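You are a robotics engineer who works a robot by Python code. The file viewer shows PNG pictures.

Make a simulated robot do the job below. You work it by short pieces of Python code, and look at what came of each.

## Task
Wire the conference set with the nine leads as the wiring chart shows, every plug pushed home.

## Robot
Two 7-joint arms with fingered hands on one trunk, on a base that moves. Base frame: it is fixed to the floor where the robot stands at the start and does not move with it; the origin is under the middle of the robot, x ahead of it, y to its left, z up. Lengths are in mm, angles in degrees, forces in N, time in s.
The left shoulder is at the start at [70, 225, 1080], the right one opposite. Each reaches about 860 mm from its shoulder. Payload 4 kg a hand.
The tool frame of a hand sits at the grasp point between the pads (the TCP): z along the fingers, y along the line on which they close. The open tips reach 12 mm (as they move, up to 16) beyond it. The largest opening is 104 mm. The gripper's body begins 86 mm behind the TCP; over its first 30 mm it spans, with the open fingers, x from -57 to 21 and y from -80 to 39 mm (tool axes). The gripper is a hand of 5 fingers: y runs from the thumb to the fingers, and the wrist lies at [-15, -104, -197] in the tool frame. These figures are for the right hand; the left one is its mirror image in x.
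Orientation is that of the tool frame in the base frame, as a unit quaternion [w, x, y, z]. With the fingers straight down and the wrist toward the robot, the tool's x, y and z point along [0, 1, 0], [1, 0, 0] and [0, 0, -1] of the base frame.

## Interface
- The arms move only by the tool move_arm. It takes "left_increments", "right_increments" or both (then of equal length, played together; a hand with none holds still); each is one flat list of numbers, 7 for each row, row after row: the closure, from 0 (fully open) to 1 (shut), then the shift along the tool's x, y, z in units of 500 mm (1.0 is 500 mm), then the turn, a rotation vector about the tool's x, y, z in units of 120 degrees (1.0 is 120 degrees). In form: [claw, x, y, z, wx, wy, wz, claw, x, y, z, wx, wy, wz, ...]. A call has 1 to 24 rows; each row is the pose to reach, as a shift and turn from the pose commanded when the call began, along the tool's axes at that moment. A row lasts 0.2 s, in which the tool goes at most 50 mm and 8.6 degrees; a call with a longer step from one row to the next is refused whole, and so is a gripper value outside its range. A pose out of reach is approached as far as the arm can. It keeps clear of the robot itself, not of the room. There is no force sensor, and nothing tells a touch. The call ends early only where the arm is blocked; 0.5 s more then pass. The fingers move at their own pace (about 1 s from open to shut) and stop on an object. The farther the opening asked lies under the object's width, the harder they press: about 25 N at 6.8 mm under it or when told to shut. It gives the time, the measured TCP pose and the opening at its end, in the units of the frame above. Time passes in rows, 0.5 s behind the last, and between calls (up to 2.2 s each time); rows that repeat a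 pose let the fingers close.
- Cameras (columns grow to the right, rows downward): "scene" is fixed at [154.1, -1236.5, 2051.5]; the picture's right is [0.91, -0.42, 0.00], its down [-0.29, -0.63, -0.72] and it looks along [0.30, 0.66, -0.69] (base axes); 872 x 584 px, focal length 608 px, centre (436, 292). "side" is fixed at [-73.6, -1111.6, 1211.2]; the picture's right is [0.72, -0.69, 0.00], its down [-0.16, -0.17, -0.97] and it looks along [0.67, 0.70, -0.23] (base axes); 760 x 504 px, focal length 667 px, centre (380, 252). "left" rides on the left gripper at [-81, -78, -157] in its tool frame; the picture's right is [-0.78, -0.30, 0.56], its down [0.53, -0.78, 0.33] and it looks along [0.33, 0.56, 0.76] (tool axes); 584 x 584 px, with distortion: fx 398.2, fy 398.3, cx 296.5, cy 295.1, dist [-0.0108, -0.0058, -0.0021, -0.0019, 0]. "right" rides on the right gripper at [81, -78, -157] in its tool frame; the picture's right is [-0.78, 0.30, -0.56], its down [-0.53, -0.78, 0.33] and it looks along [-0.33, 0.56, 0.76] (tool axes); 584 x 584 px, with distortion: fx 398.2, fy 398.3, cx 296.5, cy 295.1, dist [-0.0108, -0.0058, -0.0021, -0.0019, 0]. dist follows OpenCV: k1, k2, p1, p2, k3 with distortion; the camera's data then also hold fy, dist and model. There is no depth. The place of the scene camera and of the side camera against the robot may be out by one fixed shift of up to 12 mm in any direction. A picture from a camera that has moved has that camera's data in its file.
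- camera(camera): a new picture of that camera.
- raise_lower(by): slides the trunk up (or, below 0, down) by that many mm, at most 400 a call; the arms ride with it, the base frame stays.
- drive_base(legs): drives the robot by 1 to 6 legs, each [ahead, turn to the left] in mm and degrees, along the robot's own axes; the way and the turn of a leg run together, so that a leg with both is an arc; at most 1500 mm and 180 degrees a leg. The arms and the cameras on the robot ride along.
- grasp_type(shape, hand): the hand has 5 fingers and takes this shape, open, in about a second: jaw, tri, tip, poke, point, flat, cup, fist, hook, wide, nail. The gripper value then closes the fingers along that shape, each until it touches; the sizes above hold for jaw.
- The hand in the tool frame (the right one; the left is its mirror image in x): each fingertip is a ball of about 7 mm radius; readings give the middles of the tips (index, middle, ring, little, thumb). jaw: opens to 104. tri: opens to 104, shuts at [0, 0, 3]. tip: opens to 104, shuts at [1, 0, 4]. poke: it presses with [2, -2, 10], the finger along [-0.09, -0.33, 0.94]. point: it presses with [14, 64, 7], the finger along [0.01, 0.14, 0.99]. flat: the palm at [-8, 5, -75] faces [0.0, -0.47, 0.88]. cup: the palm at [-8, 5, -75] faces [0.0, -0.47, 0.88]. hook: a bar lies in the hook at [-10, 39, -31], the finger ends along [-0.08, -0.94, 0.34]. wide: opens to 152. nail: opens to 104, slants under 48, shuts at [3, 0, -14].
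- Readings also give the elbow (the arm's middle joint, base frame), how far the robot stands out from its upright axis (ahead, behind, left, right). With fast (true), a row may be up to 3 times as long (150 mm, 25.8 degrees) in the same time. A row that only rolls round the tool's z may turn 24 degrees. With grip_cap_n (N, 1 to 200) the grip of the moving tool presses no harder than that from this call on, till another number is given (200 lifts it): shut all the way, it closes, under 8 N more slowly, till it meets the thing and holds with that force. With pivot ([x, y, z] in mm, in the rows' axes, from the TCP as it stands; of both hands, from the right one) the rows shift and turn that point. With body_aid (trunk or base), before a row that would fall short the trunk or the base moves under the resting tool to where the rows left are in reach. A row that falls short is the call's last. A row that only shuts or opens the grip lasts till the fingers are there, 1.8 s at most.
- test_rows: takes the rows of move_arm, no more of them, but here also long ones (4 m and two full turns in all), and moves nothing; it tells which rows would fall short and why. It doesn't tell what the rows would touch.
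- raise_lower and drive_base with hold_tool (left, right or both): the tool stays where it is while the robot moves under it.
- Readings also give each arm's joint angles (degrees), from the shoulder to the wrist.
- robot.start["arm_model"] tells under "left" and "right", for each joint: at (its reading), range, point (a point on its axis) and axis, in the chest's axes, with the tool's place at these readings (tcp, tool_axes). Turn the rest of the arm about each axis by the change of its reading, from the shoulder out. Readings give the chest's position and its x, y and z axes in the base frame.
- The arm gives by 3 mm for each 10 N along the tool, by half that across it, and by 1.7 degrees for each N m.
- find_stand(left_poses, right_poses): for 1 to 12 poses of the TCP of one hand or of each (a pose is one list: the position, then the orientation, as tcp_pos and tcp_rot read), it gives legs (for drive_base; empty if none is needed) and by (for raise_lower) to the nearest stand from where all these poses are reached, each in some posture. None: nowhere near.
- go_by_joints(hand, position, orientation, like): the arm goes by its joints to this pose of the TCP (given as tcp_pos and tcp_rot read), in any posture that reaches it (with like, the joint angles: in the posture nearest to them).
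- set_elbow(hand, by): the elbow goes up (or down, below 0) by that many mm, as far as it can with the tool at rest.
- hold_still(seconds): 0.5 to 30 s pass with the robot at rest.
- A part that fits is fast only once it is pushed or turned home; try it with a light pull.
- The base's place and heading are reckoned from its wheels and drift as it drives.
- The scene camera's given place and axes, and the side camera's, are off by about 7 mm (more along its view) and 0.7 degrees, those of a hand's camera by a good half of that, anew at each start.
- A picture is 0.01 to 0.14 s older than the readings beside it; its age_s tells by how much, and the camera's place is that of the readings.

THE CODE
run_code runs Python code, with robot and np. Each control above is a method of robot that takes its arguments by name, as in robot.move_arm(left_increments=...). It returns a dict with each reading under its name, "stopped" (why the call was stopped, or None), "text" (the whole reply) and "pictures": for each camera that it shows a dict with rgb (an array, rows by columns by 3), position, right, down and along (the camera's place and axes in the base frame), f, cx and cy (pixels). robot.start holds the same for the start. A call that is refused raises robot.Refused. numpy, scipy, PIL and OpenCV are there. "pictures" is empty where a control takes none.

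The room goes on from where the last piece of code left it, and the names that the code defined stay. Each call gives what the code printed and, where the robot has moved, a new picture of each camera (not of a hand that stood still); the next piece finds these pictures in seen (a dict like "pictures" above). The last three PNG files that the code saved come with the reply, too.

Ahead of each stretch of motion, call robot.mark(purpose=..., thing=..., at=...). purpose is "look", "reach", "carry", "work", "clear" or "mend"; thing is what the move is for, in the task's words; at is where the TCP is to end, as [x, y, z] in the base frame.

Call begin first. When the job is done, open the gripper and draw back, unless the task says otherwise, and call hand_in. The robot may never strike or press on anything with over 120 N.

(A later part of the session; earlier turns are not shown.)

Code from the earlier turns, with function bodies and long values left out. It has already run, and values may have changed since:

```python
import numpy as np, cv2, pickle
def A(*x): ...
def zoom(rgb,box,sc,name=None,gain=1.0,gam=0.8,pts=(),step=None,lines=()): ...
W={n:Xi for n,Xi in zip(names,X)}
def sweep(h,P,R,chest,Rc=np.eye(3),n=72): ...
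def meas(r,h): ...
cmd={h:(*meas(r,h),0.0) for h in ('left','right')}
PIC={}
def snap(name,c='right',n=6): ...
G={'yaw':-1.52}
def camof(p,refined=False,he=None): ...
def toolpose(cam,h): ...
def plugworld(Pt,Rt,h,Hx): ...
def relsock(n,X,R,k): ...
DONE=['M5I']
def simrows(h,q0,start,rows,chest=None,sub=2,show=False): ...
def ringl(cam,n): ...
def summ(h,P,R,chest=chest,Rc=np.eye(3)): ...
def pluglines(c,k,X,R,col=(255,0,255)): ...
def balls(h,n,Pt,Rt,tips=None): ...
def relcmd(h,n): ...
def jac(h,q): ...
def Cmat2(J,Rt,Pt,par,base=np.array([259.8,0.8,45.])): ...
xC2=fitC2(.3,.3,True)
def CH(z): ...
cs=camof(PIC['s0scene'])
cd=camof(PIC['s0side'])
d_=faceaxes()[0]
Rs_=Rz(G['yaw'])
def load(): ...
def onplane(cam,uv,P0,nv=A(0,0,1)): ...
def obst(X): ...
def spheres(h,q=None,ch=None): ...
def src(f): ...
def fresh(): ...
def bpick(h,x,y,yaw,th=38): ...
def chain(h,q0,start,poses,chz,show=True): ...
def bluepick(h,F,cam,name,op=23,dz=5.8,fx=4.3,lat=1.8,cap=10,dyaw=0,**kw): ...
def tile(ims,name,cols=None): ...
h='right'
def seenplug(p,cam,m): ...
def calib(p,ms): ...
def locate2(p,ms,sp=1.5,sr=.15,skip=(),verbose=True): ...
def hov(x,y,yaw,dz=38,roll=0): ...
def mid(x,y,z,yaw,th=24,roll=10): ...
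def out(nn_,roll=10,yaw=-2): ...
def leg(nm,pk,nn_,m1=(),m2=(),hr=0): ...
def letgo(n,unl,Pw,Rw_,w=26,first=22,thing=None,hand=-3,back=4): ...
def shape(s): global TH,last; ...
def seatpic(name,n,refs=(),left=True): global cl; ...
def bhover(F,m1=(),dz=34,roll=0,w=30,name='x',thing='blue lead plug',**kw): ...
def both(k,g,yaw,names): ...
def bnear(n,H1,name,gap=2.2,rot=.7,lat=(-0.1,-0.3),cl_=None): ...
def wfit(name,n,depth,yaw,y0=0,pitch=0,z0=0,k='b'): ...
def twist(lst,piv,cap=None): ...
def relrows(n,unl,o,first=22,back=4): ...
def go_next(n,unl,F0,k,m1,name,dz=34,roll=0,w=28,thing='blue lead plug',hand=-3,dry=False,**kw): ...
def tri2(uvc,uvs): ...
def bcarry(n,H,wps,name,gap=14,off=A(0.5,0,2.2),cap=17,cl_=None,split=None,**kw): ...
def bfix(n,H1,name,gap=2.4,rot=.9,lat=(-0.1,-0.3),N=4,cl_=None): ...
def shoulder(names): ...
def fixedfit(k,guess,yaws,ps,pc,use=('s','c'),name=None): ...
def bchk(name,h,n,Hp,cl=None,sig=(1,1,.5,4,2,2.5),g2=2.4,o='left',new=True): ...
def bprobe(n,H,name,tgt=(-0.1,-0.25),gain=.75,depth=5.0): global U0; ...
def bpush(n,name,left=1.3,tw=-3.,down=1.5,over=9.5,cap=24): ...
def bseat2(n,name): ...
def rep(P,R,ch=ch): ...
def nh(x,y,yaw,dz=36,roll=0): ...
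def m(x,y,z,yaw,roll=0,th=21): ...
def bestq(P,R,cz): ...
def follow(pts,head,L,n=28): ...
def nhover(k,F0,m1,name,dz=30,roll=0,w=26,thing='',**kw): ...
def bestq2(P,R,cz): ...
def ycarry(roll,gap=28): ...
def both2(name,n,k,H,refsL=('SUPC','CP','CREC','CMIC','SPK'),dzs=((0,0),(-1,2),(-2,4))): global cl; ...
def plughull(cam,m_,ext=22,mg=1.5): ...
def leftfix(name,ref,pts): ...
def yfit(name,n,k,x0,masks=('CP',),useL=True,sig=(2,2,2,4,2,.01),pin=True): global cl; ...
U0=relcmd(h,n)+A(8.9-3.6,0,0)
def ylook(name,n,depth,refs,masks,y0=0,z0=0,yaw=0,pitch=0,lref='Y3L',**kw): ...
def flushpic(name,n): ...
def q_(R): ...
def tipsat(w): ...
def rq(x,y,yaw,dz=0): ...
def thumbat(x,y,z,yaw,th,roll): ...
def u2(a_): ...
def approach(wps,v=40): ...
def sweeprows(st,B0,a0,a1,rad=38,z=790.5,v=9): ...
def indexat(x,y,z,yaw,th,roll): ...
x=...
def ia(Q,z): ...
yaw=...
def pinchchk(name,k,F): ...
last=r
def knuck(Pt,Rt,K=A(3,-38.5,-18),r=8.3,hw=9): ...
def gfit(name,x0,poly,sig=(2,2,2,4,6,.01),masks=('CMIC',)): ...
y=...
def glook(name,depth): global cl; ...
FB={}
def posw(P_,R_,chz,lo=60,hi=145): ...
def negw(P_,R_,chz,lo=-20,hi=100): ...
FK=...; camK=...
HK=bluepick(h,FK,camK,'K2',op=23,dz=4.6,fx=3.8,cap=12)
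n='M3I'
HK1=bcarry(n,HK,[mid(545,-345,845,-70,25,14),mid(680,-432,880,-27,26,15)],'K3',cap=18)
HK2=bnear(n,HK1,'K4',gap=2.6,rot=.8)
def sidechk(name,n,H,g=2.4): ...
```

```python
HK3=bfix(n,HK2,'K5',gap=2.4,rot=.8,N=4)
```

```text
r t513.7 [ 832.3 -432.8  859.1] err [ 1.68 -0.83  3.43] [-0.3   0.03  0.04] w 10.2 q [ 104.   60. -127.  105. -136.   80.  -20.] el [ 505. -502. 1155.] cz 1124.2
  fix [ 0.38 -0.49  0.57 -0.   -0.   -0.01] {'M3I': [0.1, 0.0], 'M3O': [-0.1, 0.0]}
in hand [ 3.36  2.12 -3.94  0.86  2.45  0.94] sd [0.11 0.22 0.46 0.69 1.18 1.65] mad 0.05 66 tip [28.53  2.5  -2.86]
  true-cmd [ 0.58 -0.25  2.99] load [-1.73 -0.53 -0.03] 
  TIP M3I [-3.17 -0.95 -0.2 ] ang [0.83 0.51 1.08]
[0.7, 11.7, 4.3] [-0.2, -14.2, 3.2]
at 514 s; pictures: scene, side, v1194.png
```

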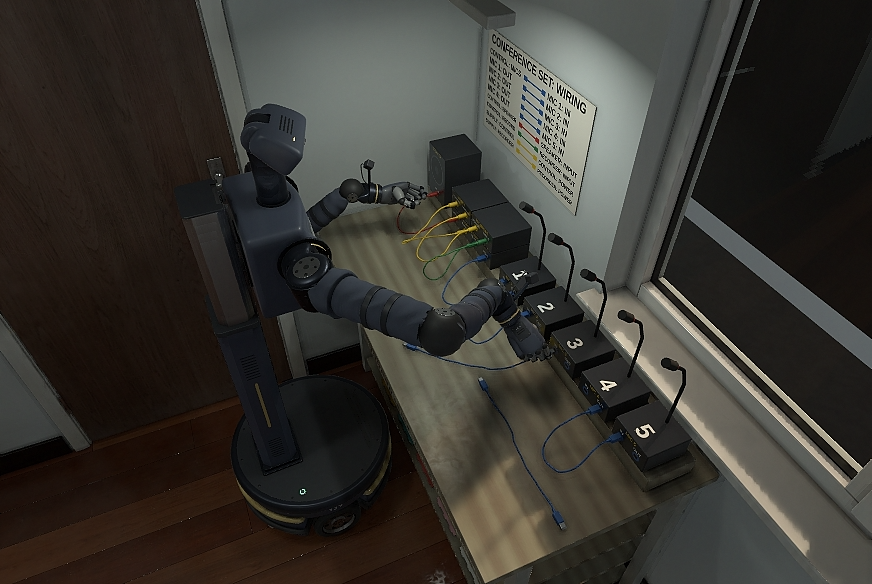

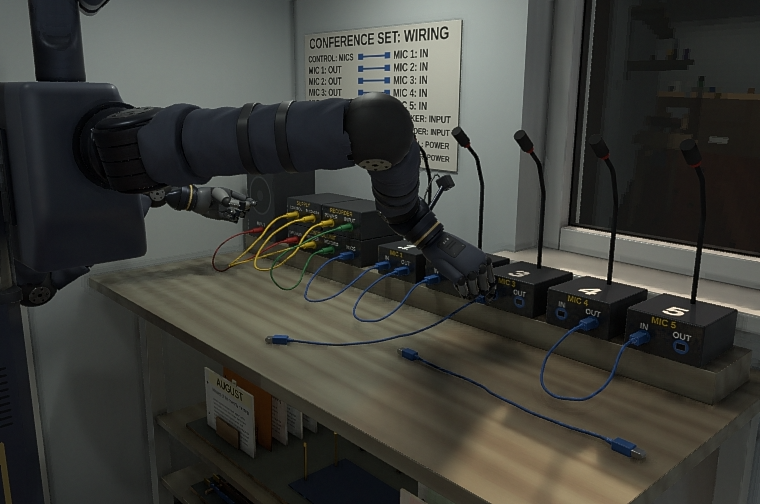

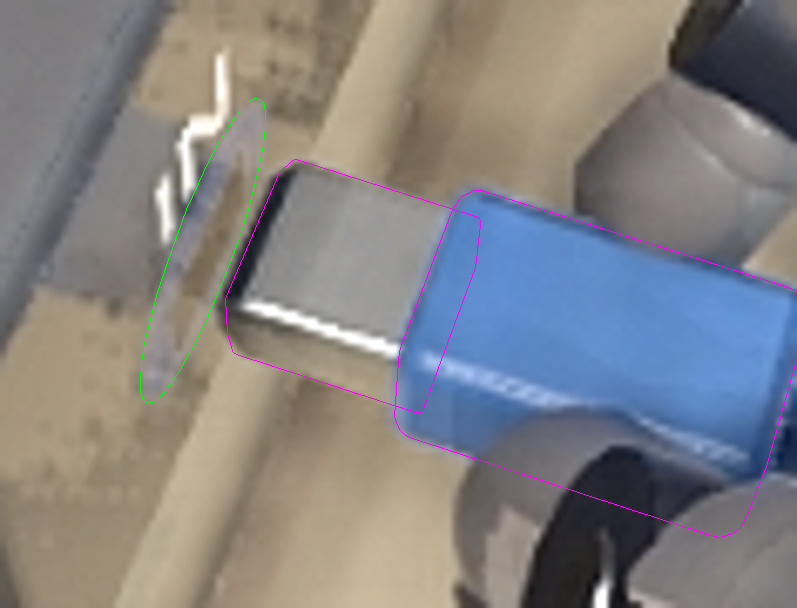

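```python
HK4=bprobe(n,HK3,'K6',gain=.7)
```

```text
r t515.0 [ 838.2 -433.2  858.8] err [-0.6  -1.79  3.27] [-0.47  0.04  0.23] w 10.9 q [ 103.   58. -126.  104. -135.   80.  -20.] el [ 510. -499. 1155.] cz 1124.7
in hand [ 2.47  1.93 -3.91  2.99  3.06 -0.01] sd [0.1  0.21 0.44 0.71 1.13 1.74] mad 0.07 64 tip [27.6   3.24 -2.56]
  true-cmd [0.34 0.5  3.33] load [-1.73 -3.39 -1.75] 
  TIP M3I [3.84 1.34 0.34] ang [2.96 1.15 0.15]
[1.3, 10.4, 4.0] [-1.0, -14.1, 2.1] (array([-1.  , -0.18, -0.25]), np.float64(0.2487868209912148))
at 515 s; pictures: scene, right, side, v1195.png
```

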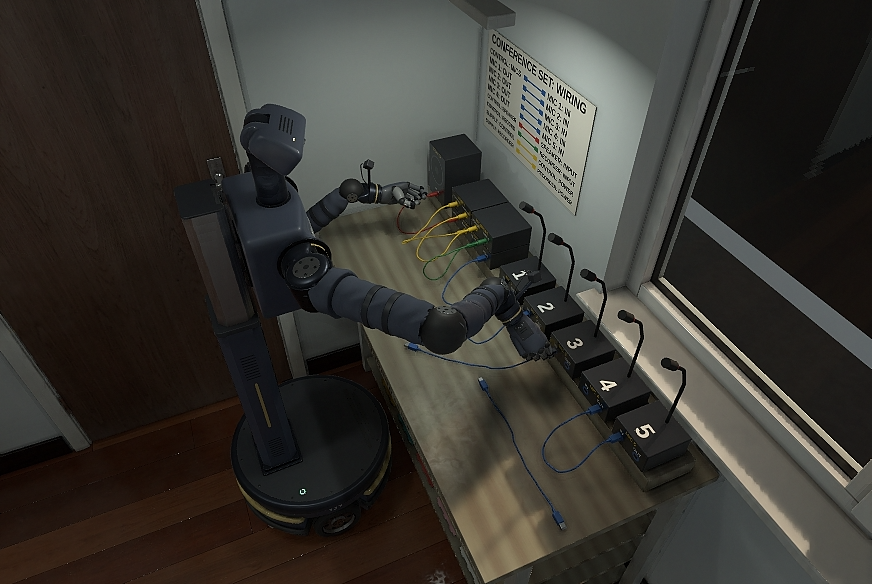

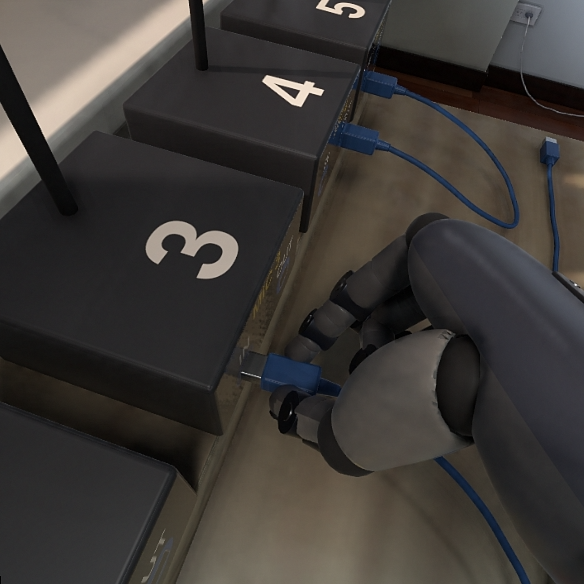

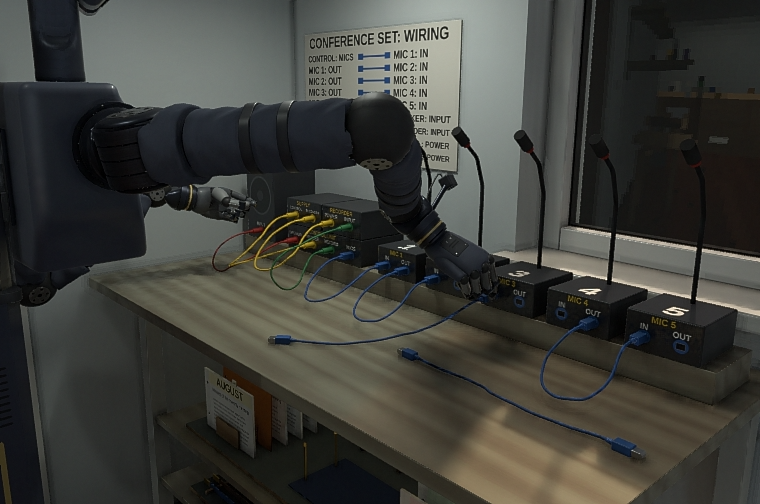

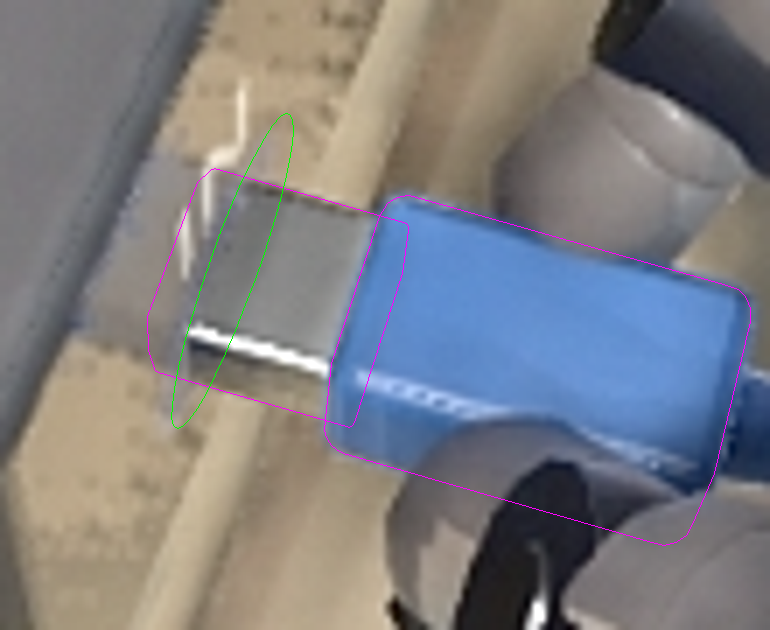

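```python
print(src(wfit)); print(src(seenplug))
calib(PIC['K5'],['M4O','M5I'])
for nm in ('K3','K4','K5'):
    c_=camof(PIC[nm],True)
    for m_ in ('M4O','M5I'):
        Fr=seenplug(PIC[nm],c_,m_); print(nm,m_,None if Fr is None else (Rs_.T@(Fr['X']-W[m_]+d_*12.7),Fr['mad']))
p=PIC['K6']; cam=locate2(p,['M4O','M5I'],skip=[n]); Pt,Rt=toolpose(cam,h); X,R=plugworld(Pt,Rt,h,HK4['x']); print(relsock(n,X,R,'b'),Rs_.T@(Pt-cmd[h][0]))
wfit('K6',n,3,0,2)
```

```text
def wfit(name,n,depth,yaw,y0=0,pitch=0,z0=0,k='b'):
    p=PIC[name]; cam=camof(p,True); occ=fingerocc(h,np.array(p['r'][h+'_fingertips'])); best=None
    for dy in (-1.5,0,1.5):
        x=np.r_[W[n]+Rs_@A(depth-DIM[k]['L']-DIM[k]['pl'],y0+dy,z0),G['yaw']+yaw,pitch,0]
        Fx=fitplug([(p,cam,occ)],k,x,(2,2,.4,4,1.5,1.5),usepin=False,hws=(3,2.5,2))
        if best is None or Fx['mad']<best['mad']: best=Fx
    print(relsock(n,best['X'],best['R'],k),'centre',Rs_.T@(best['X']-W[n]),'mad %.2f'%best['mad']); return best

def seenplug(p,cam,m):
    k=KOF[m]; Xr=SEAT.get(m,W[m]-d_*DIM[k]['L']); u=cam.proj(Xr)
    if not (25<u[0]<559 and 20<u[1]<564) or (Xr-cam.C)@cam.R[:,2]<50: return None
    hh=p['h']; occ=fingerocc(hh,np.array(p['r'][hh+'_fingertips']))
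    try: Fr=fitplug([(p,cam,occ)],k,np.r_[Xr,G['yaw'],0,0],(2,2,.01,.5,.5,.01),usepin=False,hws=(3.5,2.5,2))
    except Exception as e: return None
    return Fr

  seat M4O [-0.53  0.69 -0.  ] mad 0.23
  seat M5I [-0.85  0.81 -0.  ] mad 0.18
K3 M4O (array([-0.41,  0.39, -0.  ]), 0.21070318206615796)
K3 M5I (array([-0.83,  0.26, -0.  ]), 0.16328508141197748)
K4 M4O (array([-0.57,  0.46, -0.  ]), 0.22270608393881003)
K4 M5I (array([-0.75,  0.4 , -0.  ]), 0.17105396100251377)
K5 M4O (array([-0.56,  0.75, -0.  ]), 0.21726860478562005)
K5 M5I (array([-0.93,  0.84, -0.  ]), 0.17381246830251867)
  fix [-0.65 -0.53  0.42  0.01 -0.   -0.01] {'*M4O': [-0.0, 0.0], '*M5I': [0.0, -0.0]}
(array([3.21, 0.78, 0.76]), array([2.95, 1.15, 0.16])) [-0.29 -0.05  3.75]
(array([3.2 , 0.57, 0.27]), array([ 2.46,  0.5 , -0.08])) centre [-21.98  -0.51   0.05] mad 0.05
at 515 s; pictures: none, as the robot has not moved
```

```python
def giveat(r_):
    q=np.array(r_['right_joint angles']); P_,R_=meas(r_,'right'); M=Cmat2(jac('right',q),R_,P_,xC2[:11]); g=Rs_.T@M[:3]@(-d_); return g/abs(g[0])
for nm,nn_ in [(x,'M2I') for x in ('D3','D4','D5','D6','D7')]+[(x,'M1O') for x in ('E3','E4','E5','E6','E7')]+[(x,'M3I') for x in ('K5','K6')]:
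    p_=PIC[nm]; c_=camof(p_,True); Pt_,Rt_=toolpose(c_,h); Pc_,Rc_=p_['cmd'][:2]; t=np.array(p_['r']['right_fingertips']); pin=Rs_.T@(Pt_+Rt_@((t[0]+t[4])/2)-W[nn_])
    print(nm,nn_,'cmd',Rs_.T@(Pc_-W[nn_]),'yaw %.1f'%(np.degrees(np.arctan2(Rc_[1,0],Rc_[0,0]))-G['yaw']),'true-cmd',Rs_.T@(Pt_-Pc_),'read-cmd',Rs_.T@(meas(p_['r'],h)[0]-Pc_),'pinch',pin,'give',giveat(p_['r'])[1:],t[0],t[4])
```

```text
D3 M2I cmd [-44.61   0.24   2.4 ] yaw -4.0 true-cmd [ 1.08 -0.42  2.41] read-cmd [ 1.56 -0.27  2.86] pinch [-40.35  -1.17   2.77] give [-0.08 -0.19] [ 0.8 11.9  4.3] [  2.5 -10.3   2.6]
D4 M2I cmd [-33.75   0.47   1.82] yaw 1.4 true-cmd [ 1.67 -0.26  2.82] read-cmd [ 2.09 -0.07  2.45] pinch [-31.16   0.15   2.09] give [-0.07 -0.21] [ 0.8 11.9  4.3] [ -1.9 -11.7   1. ]
D5 M2I cmd [-33.71  -0.08   1.64] yaw -5.2 true-cmd [ 1.34 -0.02  2.33] read-cmd [1.96 0.28 2.12] pinch [-30.62  -0.04   0.76] give [-0.07 -0.19] [ 0.8 11.9  4.3] [ -1.2 -12.3   3. ]
D6 M2I cmd [-25.41   0.02   1.84] yaw -5.2 true-cmd [-0.94  0.35  3.94] read-cmd [-0.23 -0.05  3.02] pinch [-24.02   0.29   2.76] give [-0.07 -0.19] [ 0.8 11.9  4.3] [  0.  -12.1   3.3]
D7 M2I cmd [-10.11   1.51   0.34] yaw -7.7 true-cmd [-6.    1.5   5.49] read-cmd [-3.64 -1.3   5.62] pinch [-14.68   2.42   2.81] give [-0.07 -0.18] [ 0.8 11.9  4.3] [ -1.4 -11.1   2.4]
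E3 M1O cmd [-45.19  -1.48   2.54] yaw -0.5 true-cmd [ 1.41 -0.74  3.04] read-cmd [ 2.12 -1.74  3.4 ] pinch [-41.91  -0.22   2.8 ] give [ 0.02 -0.16] [ 1. 10.  4.] [ -0.8 -14.    2.7]
E4 M1O cmd [-45.19  -1.48   2.54] yaw -0.5 true-cmd [ 1.36 -0.2   2.71] read-cmd [ 1.42 -1.46  3.5 ] pinch [-41.93   0.17   2.78] give [-0.01 -0.18] [ 1. 10.  4.] [ -0.4 -13.7   2.2]
E5 M1O cmd [-33.83  -1.95   1.51] yaw -0.5 true-cmd [ 0.56 -0.64  2.  ] read-cmd [ 0.91 -2.98  2.03] pinch [-31.36  -0.75   1.04] give [-0.01 -0.19] [ 1. 10.  4.] [ -0.4 -13.7   2.2]
E6 M1O cmd [-25.73  -1.43   1.89] yaw -0.5 true-cmd [-0.49 -0.49  2.9 ] read-cmd [ 0.54 -0.88  3.55] pinch [-24.32  -0.07   2.33] give [-0.   -0.19] [ 1. 10.  4.] [ -0.4 -13.7   2.2]
E7 M1O cmd [-8.73 -0.02  0.39] yaw -3.7 true-cmd [-6.46 -0.95  4.56] read-cmd [-6.1  -0.8   4.15] pinch [-14.05  -0.65   1.93] give [ 0.01 -0.18] [ 1.1 11.2  4.1] [ -2.4 -12.    2.2]
K5 M3I cmd [-32.16  -3.19   0.63] yaw -0.5 true-cmd [ 0.58 -0.25  2.99] read-cmd [ 1.7  -0.78  3.43] pinch [-29.49  -2.19   0.5 ] give [-0.18 -0.25] [ 0.7 11.7  4.3] [ -0.2 -14.2   3.2]
K6 M3I cmd [-24.    -2.4    0.49] yaw -0.5 true-cmd [-0.29 -0.05  3.75] read-cmd [-0.55 -1.81  3.27] pinch [-22.63  -0.6    1.68] give [-0.18 -0.25] [ 1.3 10.4  4. ] [ -1.  -14.1   2.1]
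at 515 s; pictures: none, as the robot has not moved
```

```python
def bseat3(n,name,refs):
    p=snap(name,h,5); cam=locate2(p,refs,skip=[n]); Pt,Rt=toolpose(cam,h); b=balls(h,n,Pt,Rt); X=W[n]-d_*12.7
    print('  true-cmd',Rs_.T@(Pt-cmd[h][0]),'cmd',relcmd(h,n),'U0',U0,'load',load(),'pinch',(b[0]+b[1])/2,last[h+'_fingertips'][0],last[h+'_fingertips'][4])
    try: wfit(name,n,12.2,0,0)
    except Exception as e: print(e)
    c=cam.proj(X); g=190/np.percentile(p['rgb'][330:430,200:400],98); bx=(*(c-A(50,36)),*(c+A(50,36))); c0=cam.proj(W[n])
    tile([zoom(p['rgb'],bx,7,None,g,lines=pluglines(cam,'b',X,Rs_)[:1]),zoom(p['rgb'],(c0[0]-20,c0[1]-25,c0[0]+24,c0[1]+22),11,None,1.5,gam=1.)],fresh()); return cam,Pt,Rt
def bpush3(n,name,refs,left=1.3,tw=-3.,down=1.5,over=9.5,cap=24):
    tot=U0[0]+over-relcmd(h,n)[0]; fr=[.1,.3,.52,.72,.88,1.]; fl=[.4,.7,.82,.92,1,1]; fd=[.15,.25,.35,.5,.75,1]; ft=[.55,1,1,1,1,1]
    twist([(tot*a_,left*b_,-down*c_,tw*e_) for a_,b_,c_,e_ in zip(fr,fl,fd,ft)],cmd[h][0]+d_*2,cap=cap)
    return bseat3(n,name,refs)
bpush3(n,'K7',['M4O','M5I'],left=2.4,tw=-3.,down=1.3,over=9.0);
```

```text
r t516.7 [ 851.6 -429.6  859.7] err [-3.77 -0.23  5.47] [-0.27  0.02 -0.16] w 8.4 q [ 102.   55. -125.   99. -132.   81.  -19.] el [ 524. -487. 1153.] cz 1123.7
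  fix [-0.17 -0.11 -0.11  0.02 -0.    0.01] {'*M4O': [-0.0, 0.0], '*M5I': [0.0, -0.0]}
  true-cmd [-6.23 -0.68  5.54] cmd [-7.5   0.11 -0.81] U0 [-16.5   -2.6    0.59] load [ -2.3  -18.86  -2.9 ] pinch [-12.87  -0.11   1.29] [0.7, 10.6, 4.7] [-2.7, -11.6, 2.1]
(array([11.69,  0.77,  0.19]), array([2.48, 0.24, 0.14])) centre [-13.48  -0.32   0.08] mad 0.07
at 517 s; pictures: scene, right, side, v1196.png
```

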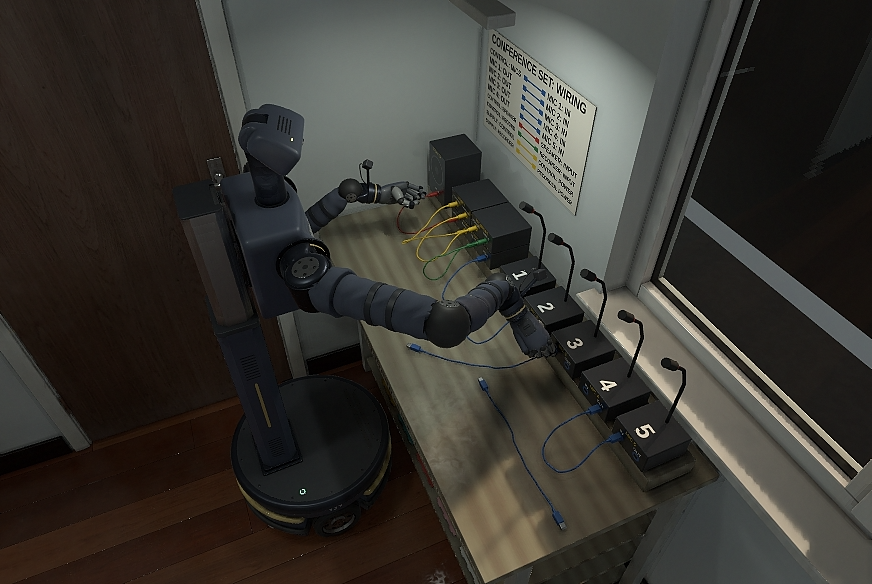

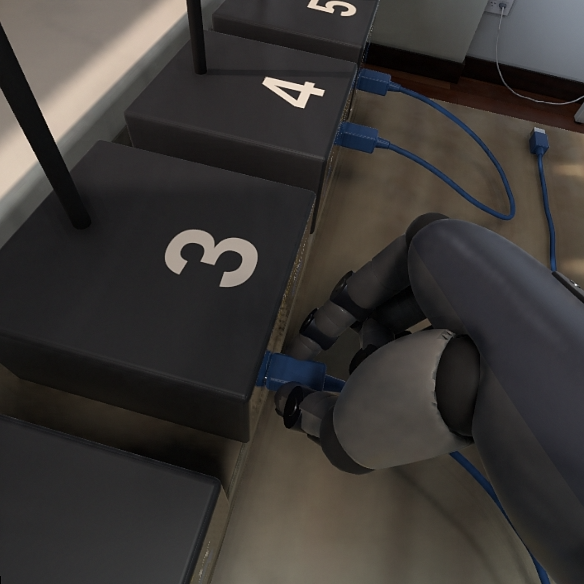

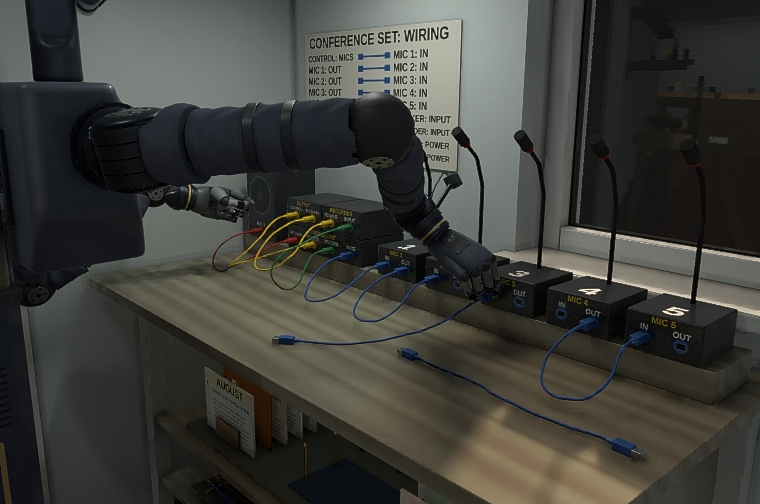

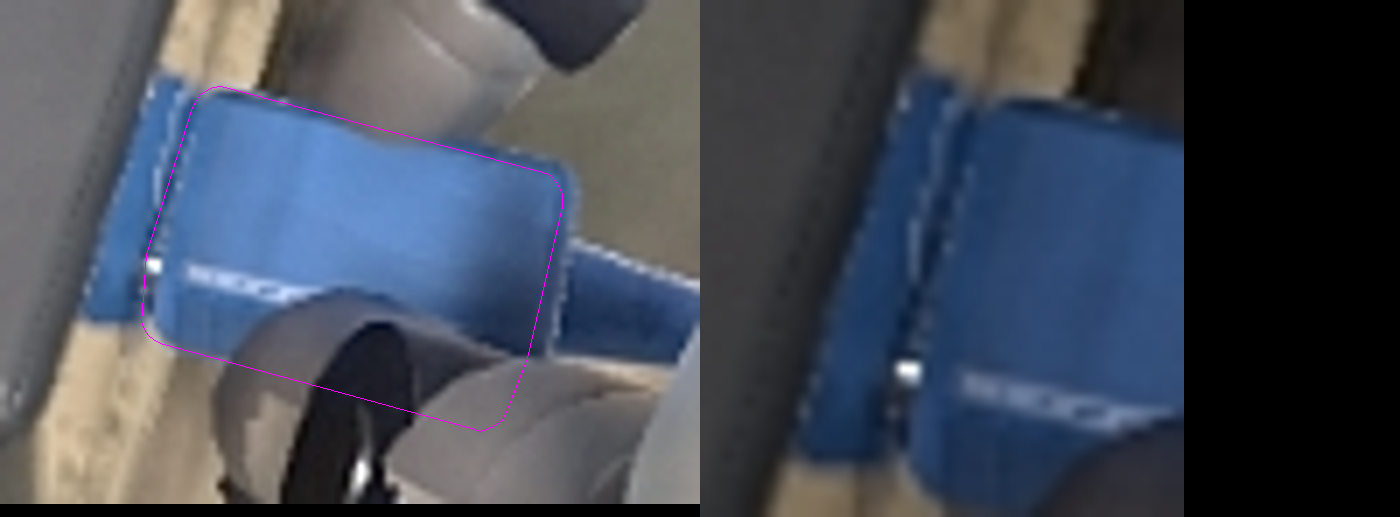

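```python
twist([(.3,.6,0,-1.2),(1.2,1.0,-.1,-2),(2.0,1.2,-.2,-2)],cmd[h][0]+d_*2,cap=25)
bseat3(n,'K8',['M4O','M5I']);
```

```text
r t517.8 [ 851.9 -428.5  859.7] err [-5.51 -0.34  5.67] [-0.31  0.15 -0.19] w 7.5 q [ 102.   54. -124.   98. -131.   82.  -18.] el [ 530. -483. 1154.] cz 1123.7
  fix [ 0.09 -0.62  0.44  0.02 -0.   -0.15] {'*M4O': [0.2, 0.1], '*M5I': [-0.2, -0.1]}
  true-cmd [-6.36 -0.1   6.24] cmd [-5.5   1.38 -1.01] U0 [-16.5   -2.6    0.59] load [ -3.45 -17.14  -0.61] pinch [-12.02   1.11   2.08] [0.3, 11.7, 3.7] [-3.7, -11.3, 1.6]
(array([12.45,  0.99,  0.12]), array([0.69, 0.11, 0.17])) centre [-12.75   0.68   0.07] mad 0.05
at 518 s; pictures: scene, side, v1197.png
```

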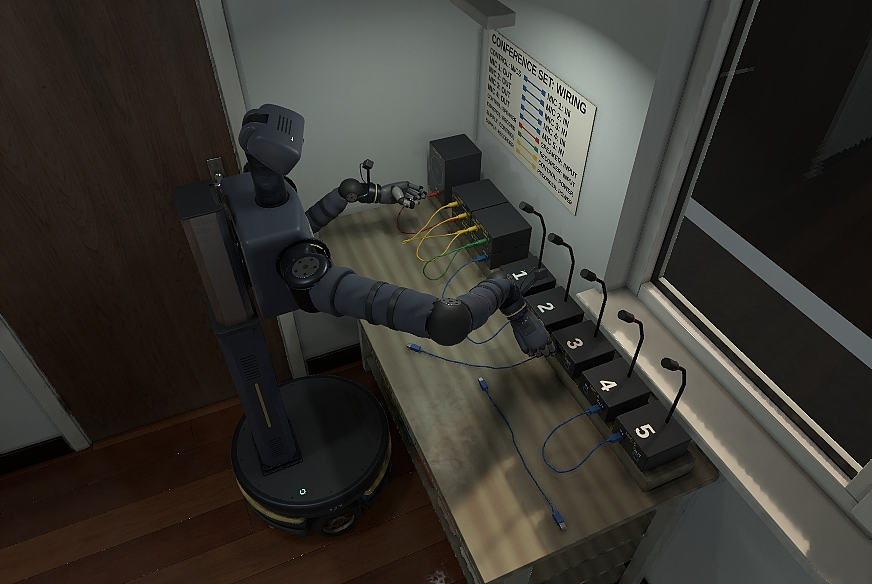

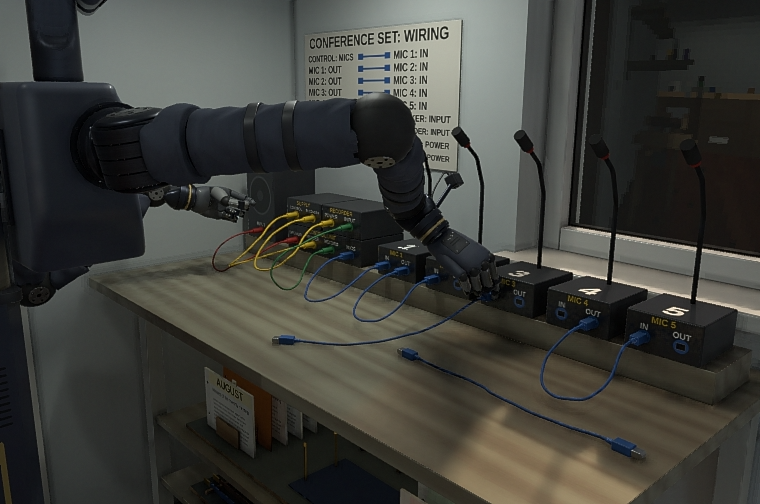

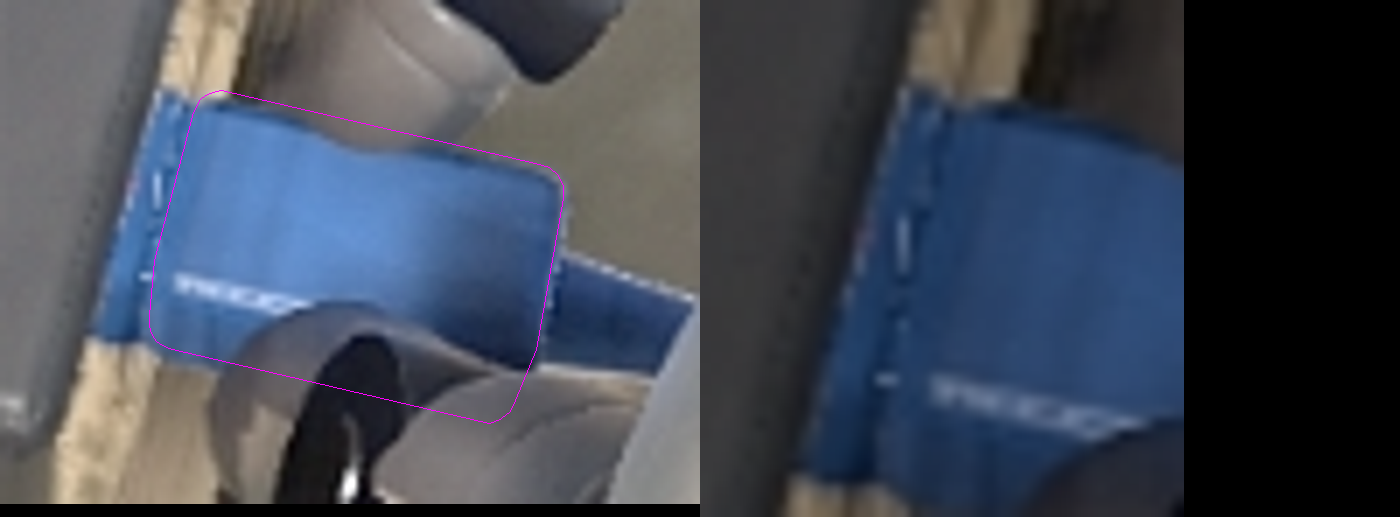

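```python
DONE.append('M3I')
ps=snap('Ks','side',8); pc=snap('Kc','scene',8)
g_=tri2((413,348),(285,340)); print(g_)
FB['B4a']=fixedfit('b',g_[:2],(135,150,160),ps,pc)
FB['B5a']=fixedfit('b',(671,-409),(85,),ps,pc)
for uv in ((425,353),(450,362),(480,368),(510,366)): print(uv,np.round(onplane(cs,uv,785)))
x,y,_,yaw=FB['B4a']['x'][:4]
for chz in (1080,1130,1200,1270): print(chz,summ(h,*bpick(h,x,y,yaw,32),A(258.6,1,chz)))
```

```text
(array([ 557., -222.,  790.]), array([ 0.3,  0.1, -0.2, -0.1]))
operands could not be broadcast together with shapes (11,) (16,) 
operands could not be broadcast together with shapes (11,) (16,) 
operands could not be broadcast together with shapes (11,) (16,) 
Traceback (most recent call last):
  File "code476", line 4, in <module>
    FB['B4a']=fixedfit('b',g_[:2],(135,150,160),ps,pc)
              ~~~~~~~~^^^^^^^^^^^^^^^^^^^^^^^^^^^^^^^^
  File "code375", line 14, in fixedfit
    u=c_.proj(best['X']); ims.append(zoom(p_['rgb'],(u[0]-30,u[1]-20,u[0]+30,u[1]+20),12,None,2.2,lines=pluglines(c_,k,best['X'],best['R'])))
              ~~~~^^^^^
TypeError: 'NoneType' object is not subscriptable
at 518 s; pictures: none, as the robot has not moved
```

```python
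FB['B4a']=fixedfit('b',(557,-222),(135,150,160),ps,pc)
FB['B5a']=fixedfit('b',(671,-409),(85,),ps,pc)
for uv in ((425,353),(450,362),(480,368),(510,366)): print(uv,np.round(onplane(cs,uv,785)))
x,y,_,yaw=FB['B4a']['x'][:4]
for chz in (1080,1130,1200,1270): print(chz,summ(h,*bpick(h,x,y,yaw,32),A(258.6,1,chz)))
tile([zoom(pc['rgb'],(390,320,600,440),6,None,1.8,step=20)],fresh())
```

```text
[ 562.8 -218.5  788.6  131.5] mad 0.10
   [ 562.6 -218.2  788.6  138.6] mad 0.11
   [ 562.5 -218.1  788.6  142.6] mad 0.12
   [ 671.4 -408.7  788.5   83.3] mad 0.11
(425, 353) [ 581. -246.  785.]
(450, 362) [ 628. -303.  785.]
(480, 368) [ 691. -355.  785.]
(510, 366) [ 766. -382.  785.]
1080 pos -140..-120 95..100 | neg -140..-120 25..100
1130 pos -130..-115 20..110 | neg -130..-115 20..110
1200 pos -125..-110 10..125 | neg -125..-110 10..125
1270 pos -120..-105 0..135 | neg -120..-105 0..125
at 518 s; pictures: v1198.png, v1199.png, v1200.png
```

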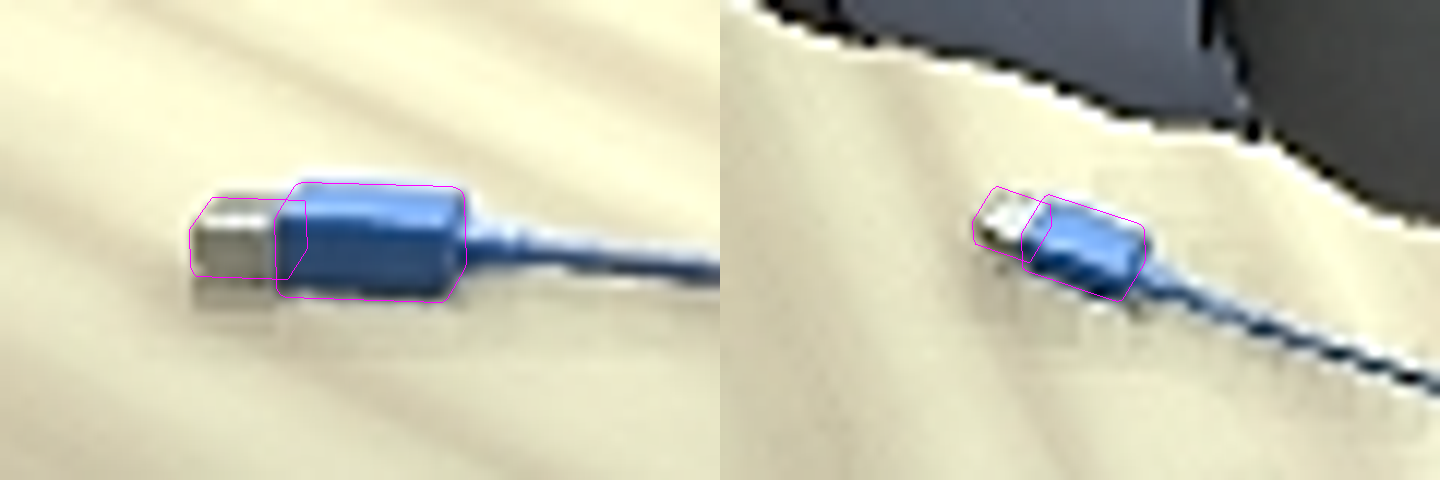

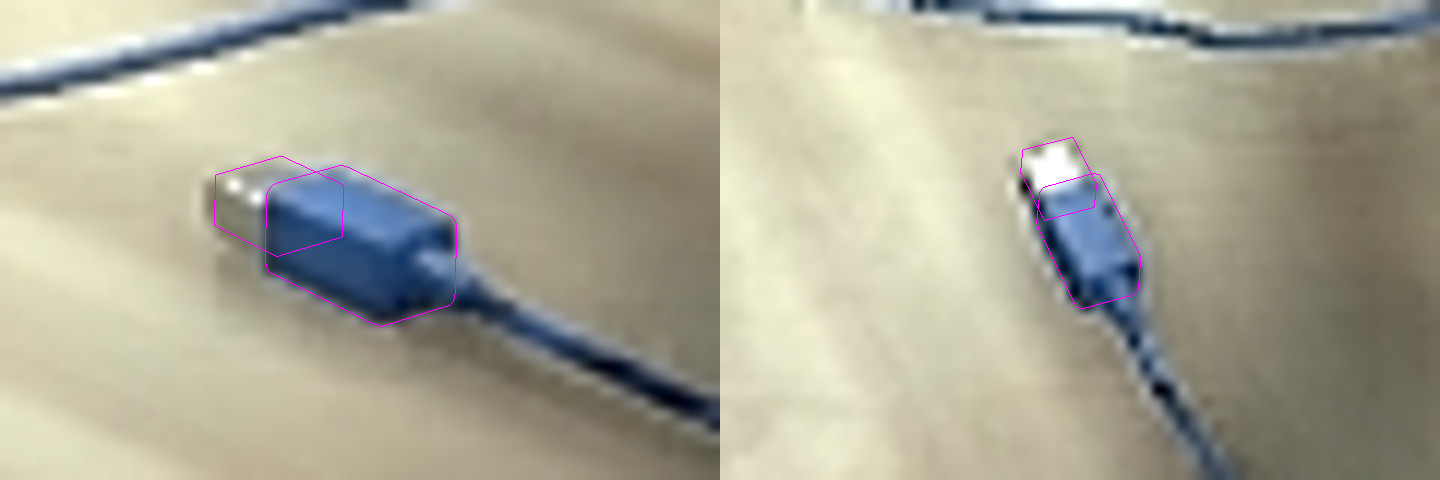

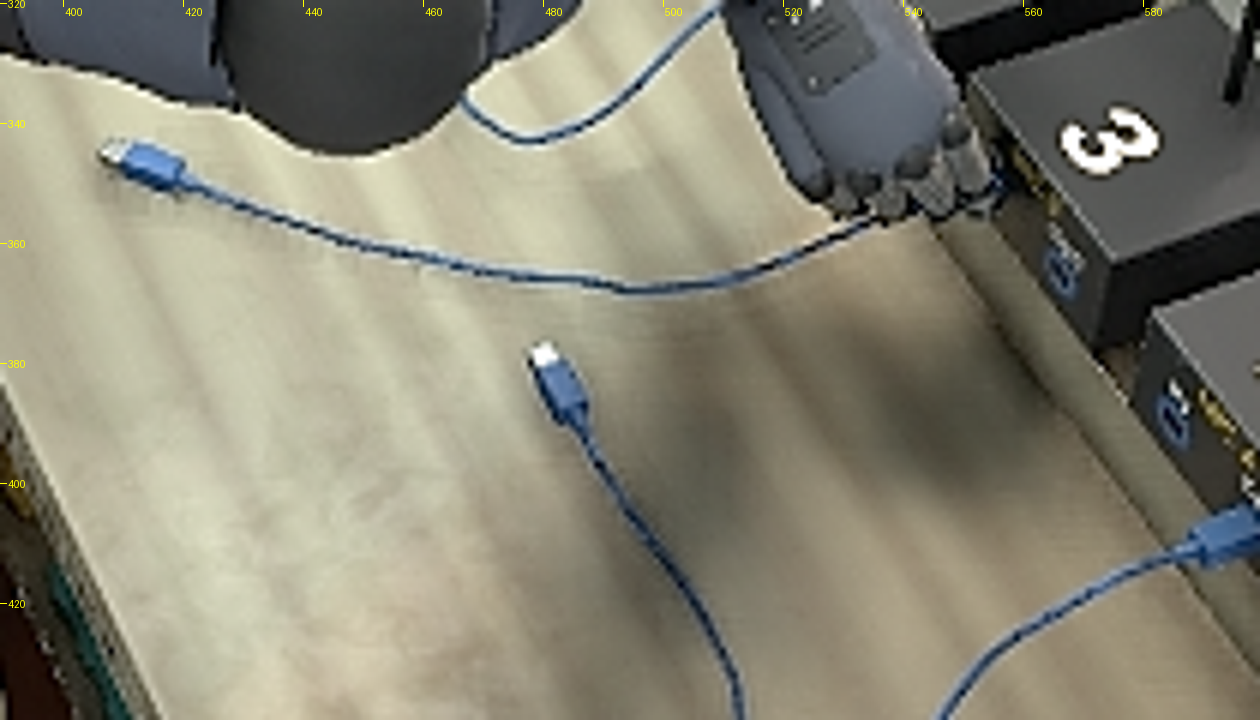

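```python
ch=np.array(last['chest position']); qn=np.array(last['right_joint angles'])
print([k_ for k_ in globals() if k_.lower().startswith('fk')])
def jpath(qa,qb,ch=ch,N=30):
    worst={}; T=[]; So,ro=spheres('left')
    for t in np.linspace(0,1,N+1):
        S,r_=spheres(h,qa+(qb-qa)*t,ch); T.append((S[0]+S[1])/2)
        for k_,v in obst(S).items(): worst[k_]=min(worst.get(k_,1e9),(v-r_).min())
        worst['left']=min(worst.get('left',1e9),(np.linalg.norm(S[:,None]-So[None],axis=2)-r_[:,None]-ro[None]).min())
    T=np.array(T); a_,b_=T[0],T[-1]; s=np.clip((T-a_)@(b_-a_)/max(((b_-a_)**2).sum(),1),0,1); dev=np.linalg.norm(T-(a_+s[:,None]*(b_-a_)),axis=1).max()
    return T,dev,{k_:round(v) for k_,v in worst.items() if v<90}
def negq(P_,R_,sw_,ch=ch):
    S_=[s for s in sweep(h,P_,R_,ch) if s[1][5]<0 and s[1][1]<90 and s[3]>4]
    return min(S_,key=lambda s:abs(s[0]-sw_))[1] if S_ else None
starts={'out':[out('M3I')],'S2':[out('M3I'),mid(700,-435,900,40,30,10)],'S3':[out('M3I'),mid(660,-435,890,60,32,10)],'S4':[out('M3I'),mid(650,-450,900,70,40,15)]}
for k_,wps in starts.items():
    qa=chain(h,qn,cmd[h],[(k_,wps)],ch[2])[-1]
    for ez in (38,90):
        for sw_ in (35,60):
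            qb=negq(*hov(671.4,-408.7,84,dz=ez),sw_); T,dev,w_=jpath(qa,qb); print('    ',ez,sw_,np.round(qb),'dev %.0f zmin %.0f zmax %.0f xmax %.0f'%(dev,T[:,2].min(),T[:,2].max(),T[:,0].max()),w_)
```

```text
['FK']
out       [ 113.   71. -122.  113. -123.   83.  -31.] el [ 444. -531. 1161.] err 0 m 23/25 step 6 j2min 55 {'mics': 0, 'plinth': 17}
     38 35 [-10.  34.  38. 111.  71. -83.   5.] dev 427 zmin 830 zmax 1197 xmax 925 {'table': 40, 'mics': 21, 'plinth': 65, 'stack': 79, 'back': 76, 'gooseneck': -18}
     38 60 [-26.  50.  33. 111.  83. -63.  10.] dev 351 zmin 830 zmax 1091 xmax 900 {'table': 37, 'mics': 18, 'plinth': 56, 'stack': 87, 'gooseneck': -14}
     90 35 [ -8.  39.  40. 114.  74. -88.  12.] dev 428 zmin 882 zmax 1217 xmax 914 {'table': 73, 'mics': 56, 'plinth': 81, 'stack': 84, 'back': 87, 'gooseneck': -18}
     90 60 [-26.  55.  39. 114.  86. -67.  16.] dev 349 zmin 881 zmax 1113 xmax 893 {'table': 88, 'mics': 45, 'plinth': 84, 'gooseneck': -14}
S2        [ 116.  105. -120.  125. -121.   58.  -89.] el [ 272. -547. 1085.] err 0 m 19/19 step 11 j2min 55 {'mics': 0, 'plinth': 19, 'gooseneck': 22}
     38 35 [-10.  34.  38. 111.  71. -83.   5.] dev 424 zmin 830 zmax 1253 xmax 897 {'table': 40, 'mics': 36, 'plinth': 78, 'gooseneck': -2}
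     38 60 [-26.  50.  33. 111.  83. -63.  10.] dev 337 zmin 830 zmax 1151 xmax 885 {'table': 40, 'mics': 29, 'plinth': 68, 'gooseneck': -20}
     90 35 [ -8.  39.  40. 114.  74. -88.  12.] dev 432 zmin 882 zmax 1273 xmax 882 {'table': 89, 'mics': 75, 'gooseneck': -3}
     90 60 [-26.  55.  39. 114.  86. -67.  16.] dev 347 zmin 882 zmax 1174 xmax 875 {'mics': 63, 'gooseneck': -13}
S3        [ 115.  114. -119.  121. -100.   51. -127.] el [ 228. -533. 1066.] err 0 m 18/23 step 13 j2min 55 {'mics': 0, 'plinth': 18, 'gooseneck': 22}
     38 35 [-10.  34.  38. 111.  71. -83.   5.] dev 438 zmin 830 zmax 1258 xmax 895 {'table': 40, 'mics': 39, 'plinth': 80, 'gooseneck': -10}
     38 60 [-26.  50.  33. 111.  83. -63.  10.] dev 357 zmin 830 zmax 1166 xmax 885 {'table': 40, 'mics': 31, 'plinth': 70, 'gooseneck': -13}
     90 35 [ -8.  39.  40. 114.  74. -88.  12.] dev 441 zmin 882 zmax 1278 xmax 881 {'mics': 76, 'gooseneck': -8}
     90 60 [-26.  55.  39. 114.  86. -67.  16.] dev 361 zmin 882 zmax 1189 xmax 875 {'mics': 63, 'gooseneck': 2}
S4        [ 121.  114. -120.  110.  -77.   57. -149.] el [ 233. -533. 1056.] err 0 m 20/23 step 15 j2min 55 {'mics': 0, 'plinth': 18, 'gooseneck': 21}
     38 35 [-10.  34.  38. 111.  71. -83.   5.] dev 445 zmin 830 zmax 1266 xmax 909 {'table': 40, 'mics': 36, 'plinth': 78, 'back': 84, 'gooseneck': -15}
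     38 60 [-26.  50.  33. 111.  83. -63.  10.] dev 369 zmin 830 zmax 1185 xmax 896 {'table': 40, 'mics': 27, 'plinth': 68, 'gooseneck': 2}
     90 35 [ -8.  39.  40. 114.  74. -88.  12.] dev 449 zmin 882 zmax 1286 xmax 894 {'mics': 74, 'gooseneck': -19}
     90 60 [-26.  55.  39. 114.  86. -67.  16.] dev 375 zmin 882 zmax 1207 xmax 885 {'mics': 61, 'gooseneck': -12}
at 518 s; pictures: none, as the robot has not moved
```

```python
for s in sweep(h,*bpick(h,562.7,-218.4,135,32),ch):
    if s[1][1]<90 and s[3]>-25 and s[0]%20==0 and s[0]>-10: print('   ',s[0],np.round(s[1]),np.round(s[2]),round(s[3]))
print()
for s in sweep(h,*bpick(h,671.4,-408.7,84,32),ch):
    if s[1][1]<90 and s[3]>-25 and s[0]%15==0 and s[0]>-10: print('   ',s[0],np.round(s[1]),np.round(s[2]),round(s[3]))
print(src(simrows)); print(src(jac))
import inspect
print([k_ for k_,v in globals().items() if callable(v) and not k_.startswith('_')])
```

```text
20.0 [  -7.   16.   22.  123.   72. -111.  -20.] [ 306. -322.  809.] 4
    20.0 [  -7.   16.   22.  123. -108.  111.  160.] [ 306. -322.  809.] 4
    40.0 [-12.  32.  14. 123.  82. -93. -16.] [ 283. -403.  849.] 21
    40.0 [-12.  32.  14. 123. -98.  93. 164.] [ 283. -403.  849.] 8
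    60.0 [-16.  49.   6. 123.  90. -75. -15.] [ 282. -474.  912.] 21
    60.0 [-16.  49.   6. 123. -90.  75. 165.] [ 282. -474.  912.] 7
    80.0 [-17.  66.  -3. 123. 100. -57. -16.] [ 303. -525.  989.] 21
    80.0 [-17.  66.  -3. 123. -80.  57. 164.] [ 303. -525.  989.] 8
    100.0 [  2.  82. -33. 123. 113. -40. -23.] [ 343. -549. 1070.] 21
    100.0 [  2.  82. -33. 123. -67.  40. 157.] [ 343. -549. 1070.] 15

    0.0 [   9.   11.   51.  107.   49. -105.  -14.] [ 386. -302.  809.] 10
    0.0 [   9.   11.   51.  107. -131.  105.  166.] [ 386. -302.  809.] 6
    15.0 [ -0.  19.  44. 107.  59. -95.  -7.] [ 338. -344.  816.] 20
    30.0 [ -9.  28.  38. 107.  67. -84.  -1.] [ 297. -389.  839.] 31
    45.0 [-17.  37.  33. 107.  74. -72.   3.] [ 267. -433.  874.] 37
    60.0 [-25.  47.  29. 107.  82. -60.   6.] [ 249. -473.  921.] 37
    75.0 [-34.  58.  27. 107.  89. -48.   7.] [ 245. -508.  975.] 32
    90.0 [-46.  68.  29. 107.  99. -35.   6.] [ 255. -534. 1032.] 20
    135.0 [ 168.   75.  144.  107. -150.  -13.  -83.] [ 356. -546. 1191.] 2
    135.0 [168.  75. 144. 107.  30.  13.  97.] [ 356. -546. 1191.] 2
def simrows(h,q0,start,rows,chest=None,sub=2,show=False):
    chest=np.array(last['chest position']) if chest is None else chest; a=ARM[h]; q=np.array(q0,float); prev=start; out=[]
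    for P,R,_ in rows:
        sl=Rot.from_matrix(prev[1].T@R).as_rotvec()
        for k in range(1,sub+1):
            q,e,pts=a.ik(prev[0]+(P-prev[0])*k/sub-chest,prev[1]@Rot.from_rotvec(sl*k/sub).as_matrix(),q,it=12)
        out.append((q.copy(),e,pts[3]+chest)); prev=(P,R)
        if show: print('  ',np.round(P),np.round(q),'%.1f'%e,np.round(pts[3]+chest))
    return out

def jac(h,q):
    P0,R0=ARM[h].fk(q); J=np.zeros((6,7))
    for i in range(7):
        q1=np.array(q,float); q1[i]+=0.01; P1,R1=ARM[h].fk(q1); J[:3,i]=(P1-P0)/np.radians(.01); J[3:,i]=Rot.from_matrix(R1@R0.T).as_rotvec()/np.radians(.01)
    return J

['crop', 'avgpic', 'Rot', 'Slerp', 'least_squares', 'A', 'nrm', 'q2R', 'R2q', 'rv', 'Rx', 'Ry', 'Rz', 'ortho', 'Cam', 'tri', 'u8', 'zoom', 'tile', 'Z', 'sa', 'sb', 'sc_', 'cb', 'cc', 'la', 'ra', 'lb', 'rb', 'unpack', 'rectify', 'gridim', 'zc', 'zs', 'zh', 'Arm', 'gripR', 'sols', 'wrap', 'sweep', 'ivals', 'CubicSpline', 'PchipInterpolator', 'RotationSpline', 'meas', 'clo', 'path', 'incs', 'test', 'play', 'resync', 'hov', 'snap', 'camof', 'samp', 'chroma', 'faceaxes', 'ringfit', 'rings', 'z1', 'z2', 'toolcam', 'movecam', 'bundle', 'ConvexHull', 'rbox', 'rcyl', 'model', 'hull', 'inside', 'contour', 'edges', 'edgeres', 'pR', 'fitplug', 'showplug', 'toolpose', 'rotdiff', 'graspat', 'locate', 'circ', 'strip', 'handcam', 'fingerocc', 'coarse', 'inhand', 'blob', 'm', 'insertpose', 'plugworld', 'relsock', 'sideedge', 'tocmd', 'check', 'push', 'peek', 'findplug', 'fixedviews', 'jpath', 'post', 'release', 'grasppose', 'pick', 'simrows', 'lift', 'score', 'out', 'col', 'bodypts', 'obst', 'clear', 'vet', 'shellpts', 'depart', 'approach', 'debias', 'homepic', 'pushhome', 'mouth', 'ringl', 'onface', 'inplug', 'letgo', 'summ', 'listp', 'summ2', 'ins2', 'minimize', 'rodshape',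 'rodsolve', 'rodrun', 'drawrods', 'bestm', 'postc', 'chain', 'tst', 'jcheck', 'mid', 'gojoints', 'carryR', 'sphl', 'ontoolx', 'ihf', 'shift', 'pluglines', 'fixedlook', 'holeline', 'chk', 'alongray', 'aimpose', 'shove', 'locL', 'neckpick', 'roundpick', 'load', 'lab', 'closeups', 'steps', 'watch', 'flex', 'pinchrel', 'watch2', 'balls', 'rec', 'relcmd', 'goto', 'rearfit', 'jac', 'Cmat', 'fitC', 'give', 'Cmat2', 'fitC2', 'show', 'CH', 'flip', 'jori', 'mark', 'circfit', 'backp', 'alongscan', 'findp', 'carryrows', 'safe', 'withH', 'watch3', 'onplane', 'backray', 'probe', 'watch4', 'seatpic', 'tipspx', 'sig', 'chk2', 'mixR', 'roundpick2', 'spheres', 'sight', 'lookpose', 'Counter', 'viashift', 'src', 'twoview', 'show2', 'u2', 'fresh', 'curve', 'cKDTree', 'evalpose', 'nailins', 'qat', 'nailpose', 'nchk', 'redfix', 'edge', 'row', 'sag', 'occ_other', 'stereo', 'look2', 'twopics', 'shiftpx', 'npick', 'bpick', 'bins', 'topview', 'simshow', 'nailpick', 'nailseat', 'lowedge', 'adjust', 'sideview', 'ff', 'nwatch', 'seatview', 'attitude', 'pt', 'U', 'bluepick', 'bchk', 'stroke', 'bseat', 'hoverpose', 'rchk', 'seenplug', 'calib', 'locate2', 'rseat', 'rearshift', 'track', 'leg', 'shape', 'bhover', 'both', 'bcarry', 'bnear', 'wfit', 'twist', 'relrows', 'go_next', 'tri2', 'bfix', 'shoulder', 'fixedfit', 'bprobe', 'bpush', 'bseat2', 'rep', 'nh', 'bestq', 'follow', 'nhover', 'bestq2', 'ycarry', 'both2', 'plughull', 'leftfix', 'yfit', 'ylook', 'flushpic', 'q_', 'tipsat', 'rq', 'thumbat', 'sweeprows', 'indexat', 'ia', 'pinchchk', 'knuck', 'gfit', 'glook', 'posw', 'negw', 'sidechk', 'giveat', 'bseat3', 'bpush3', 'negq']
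at 518 s; pictures: none, as the robot has not moved
```

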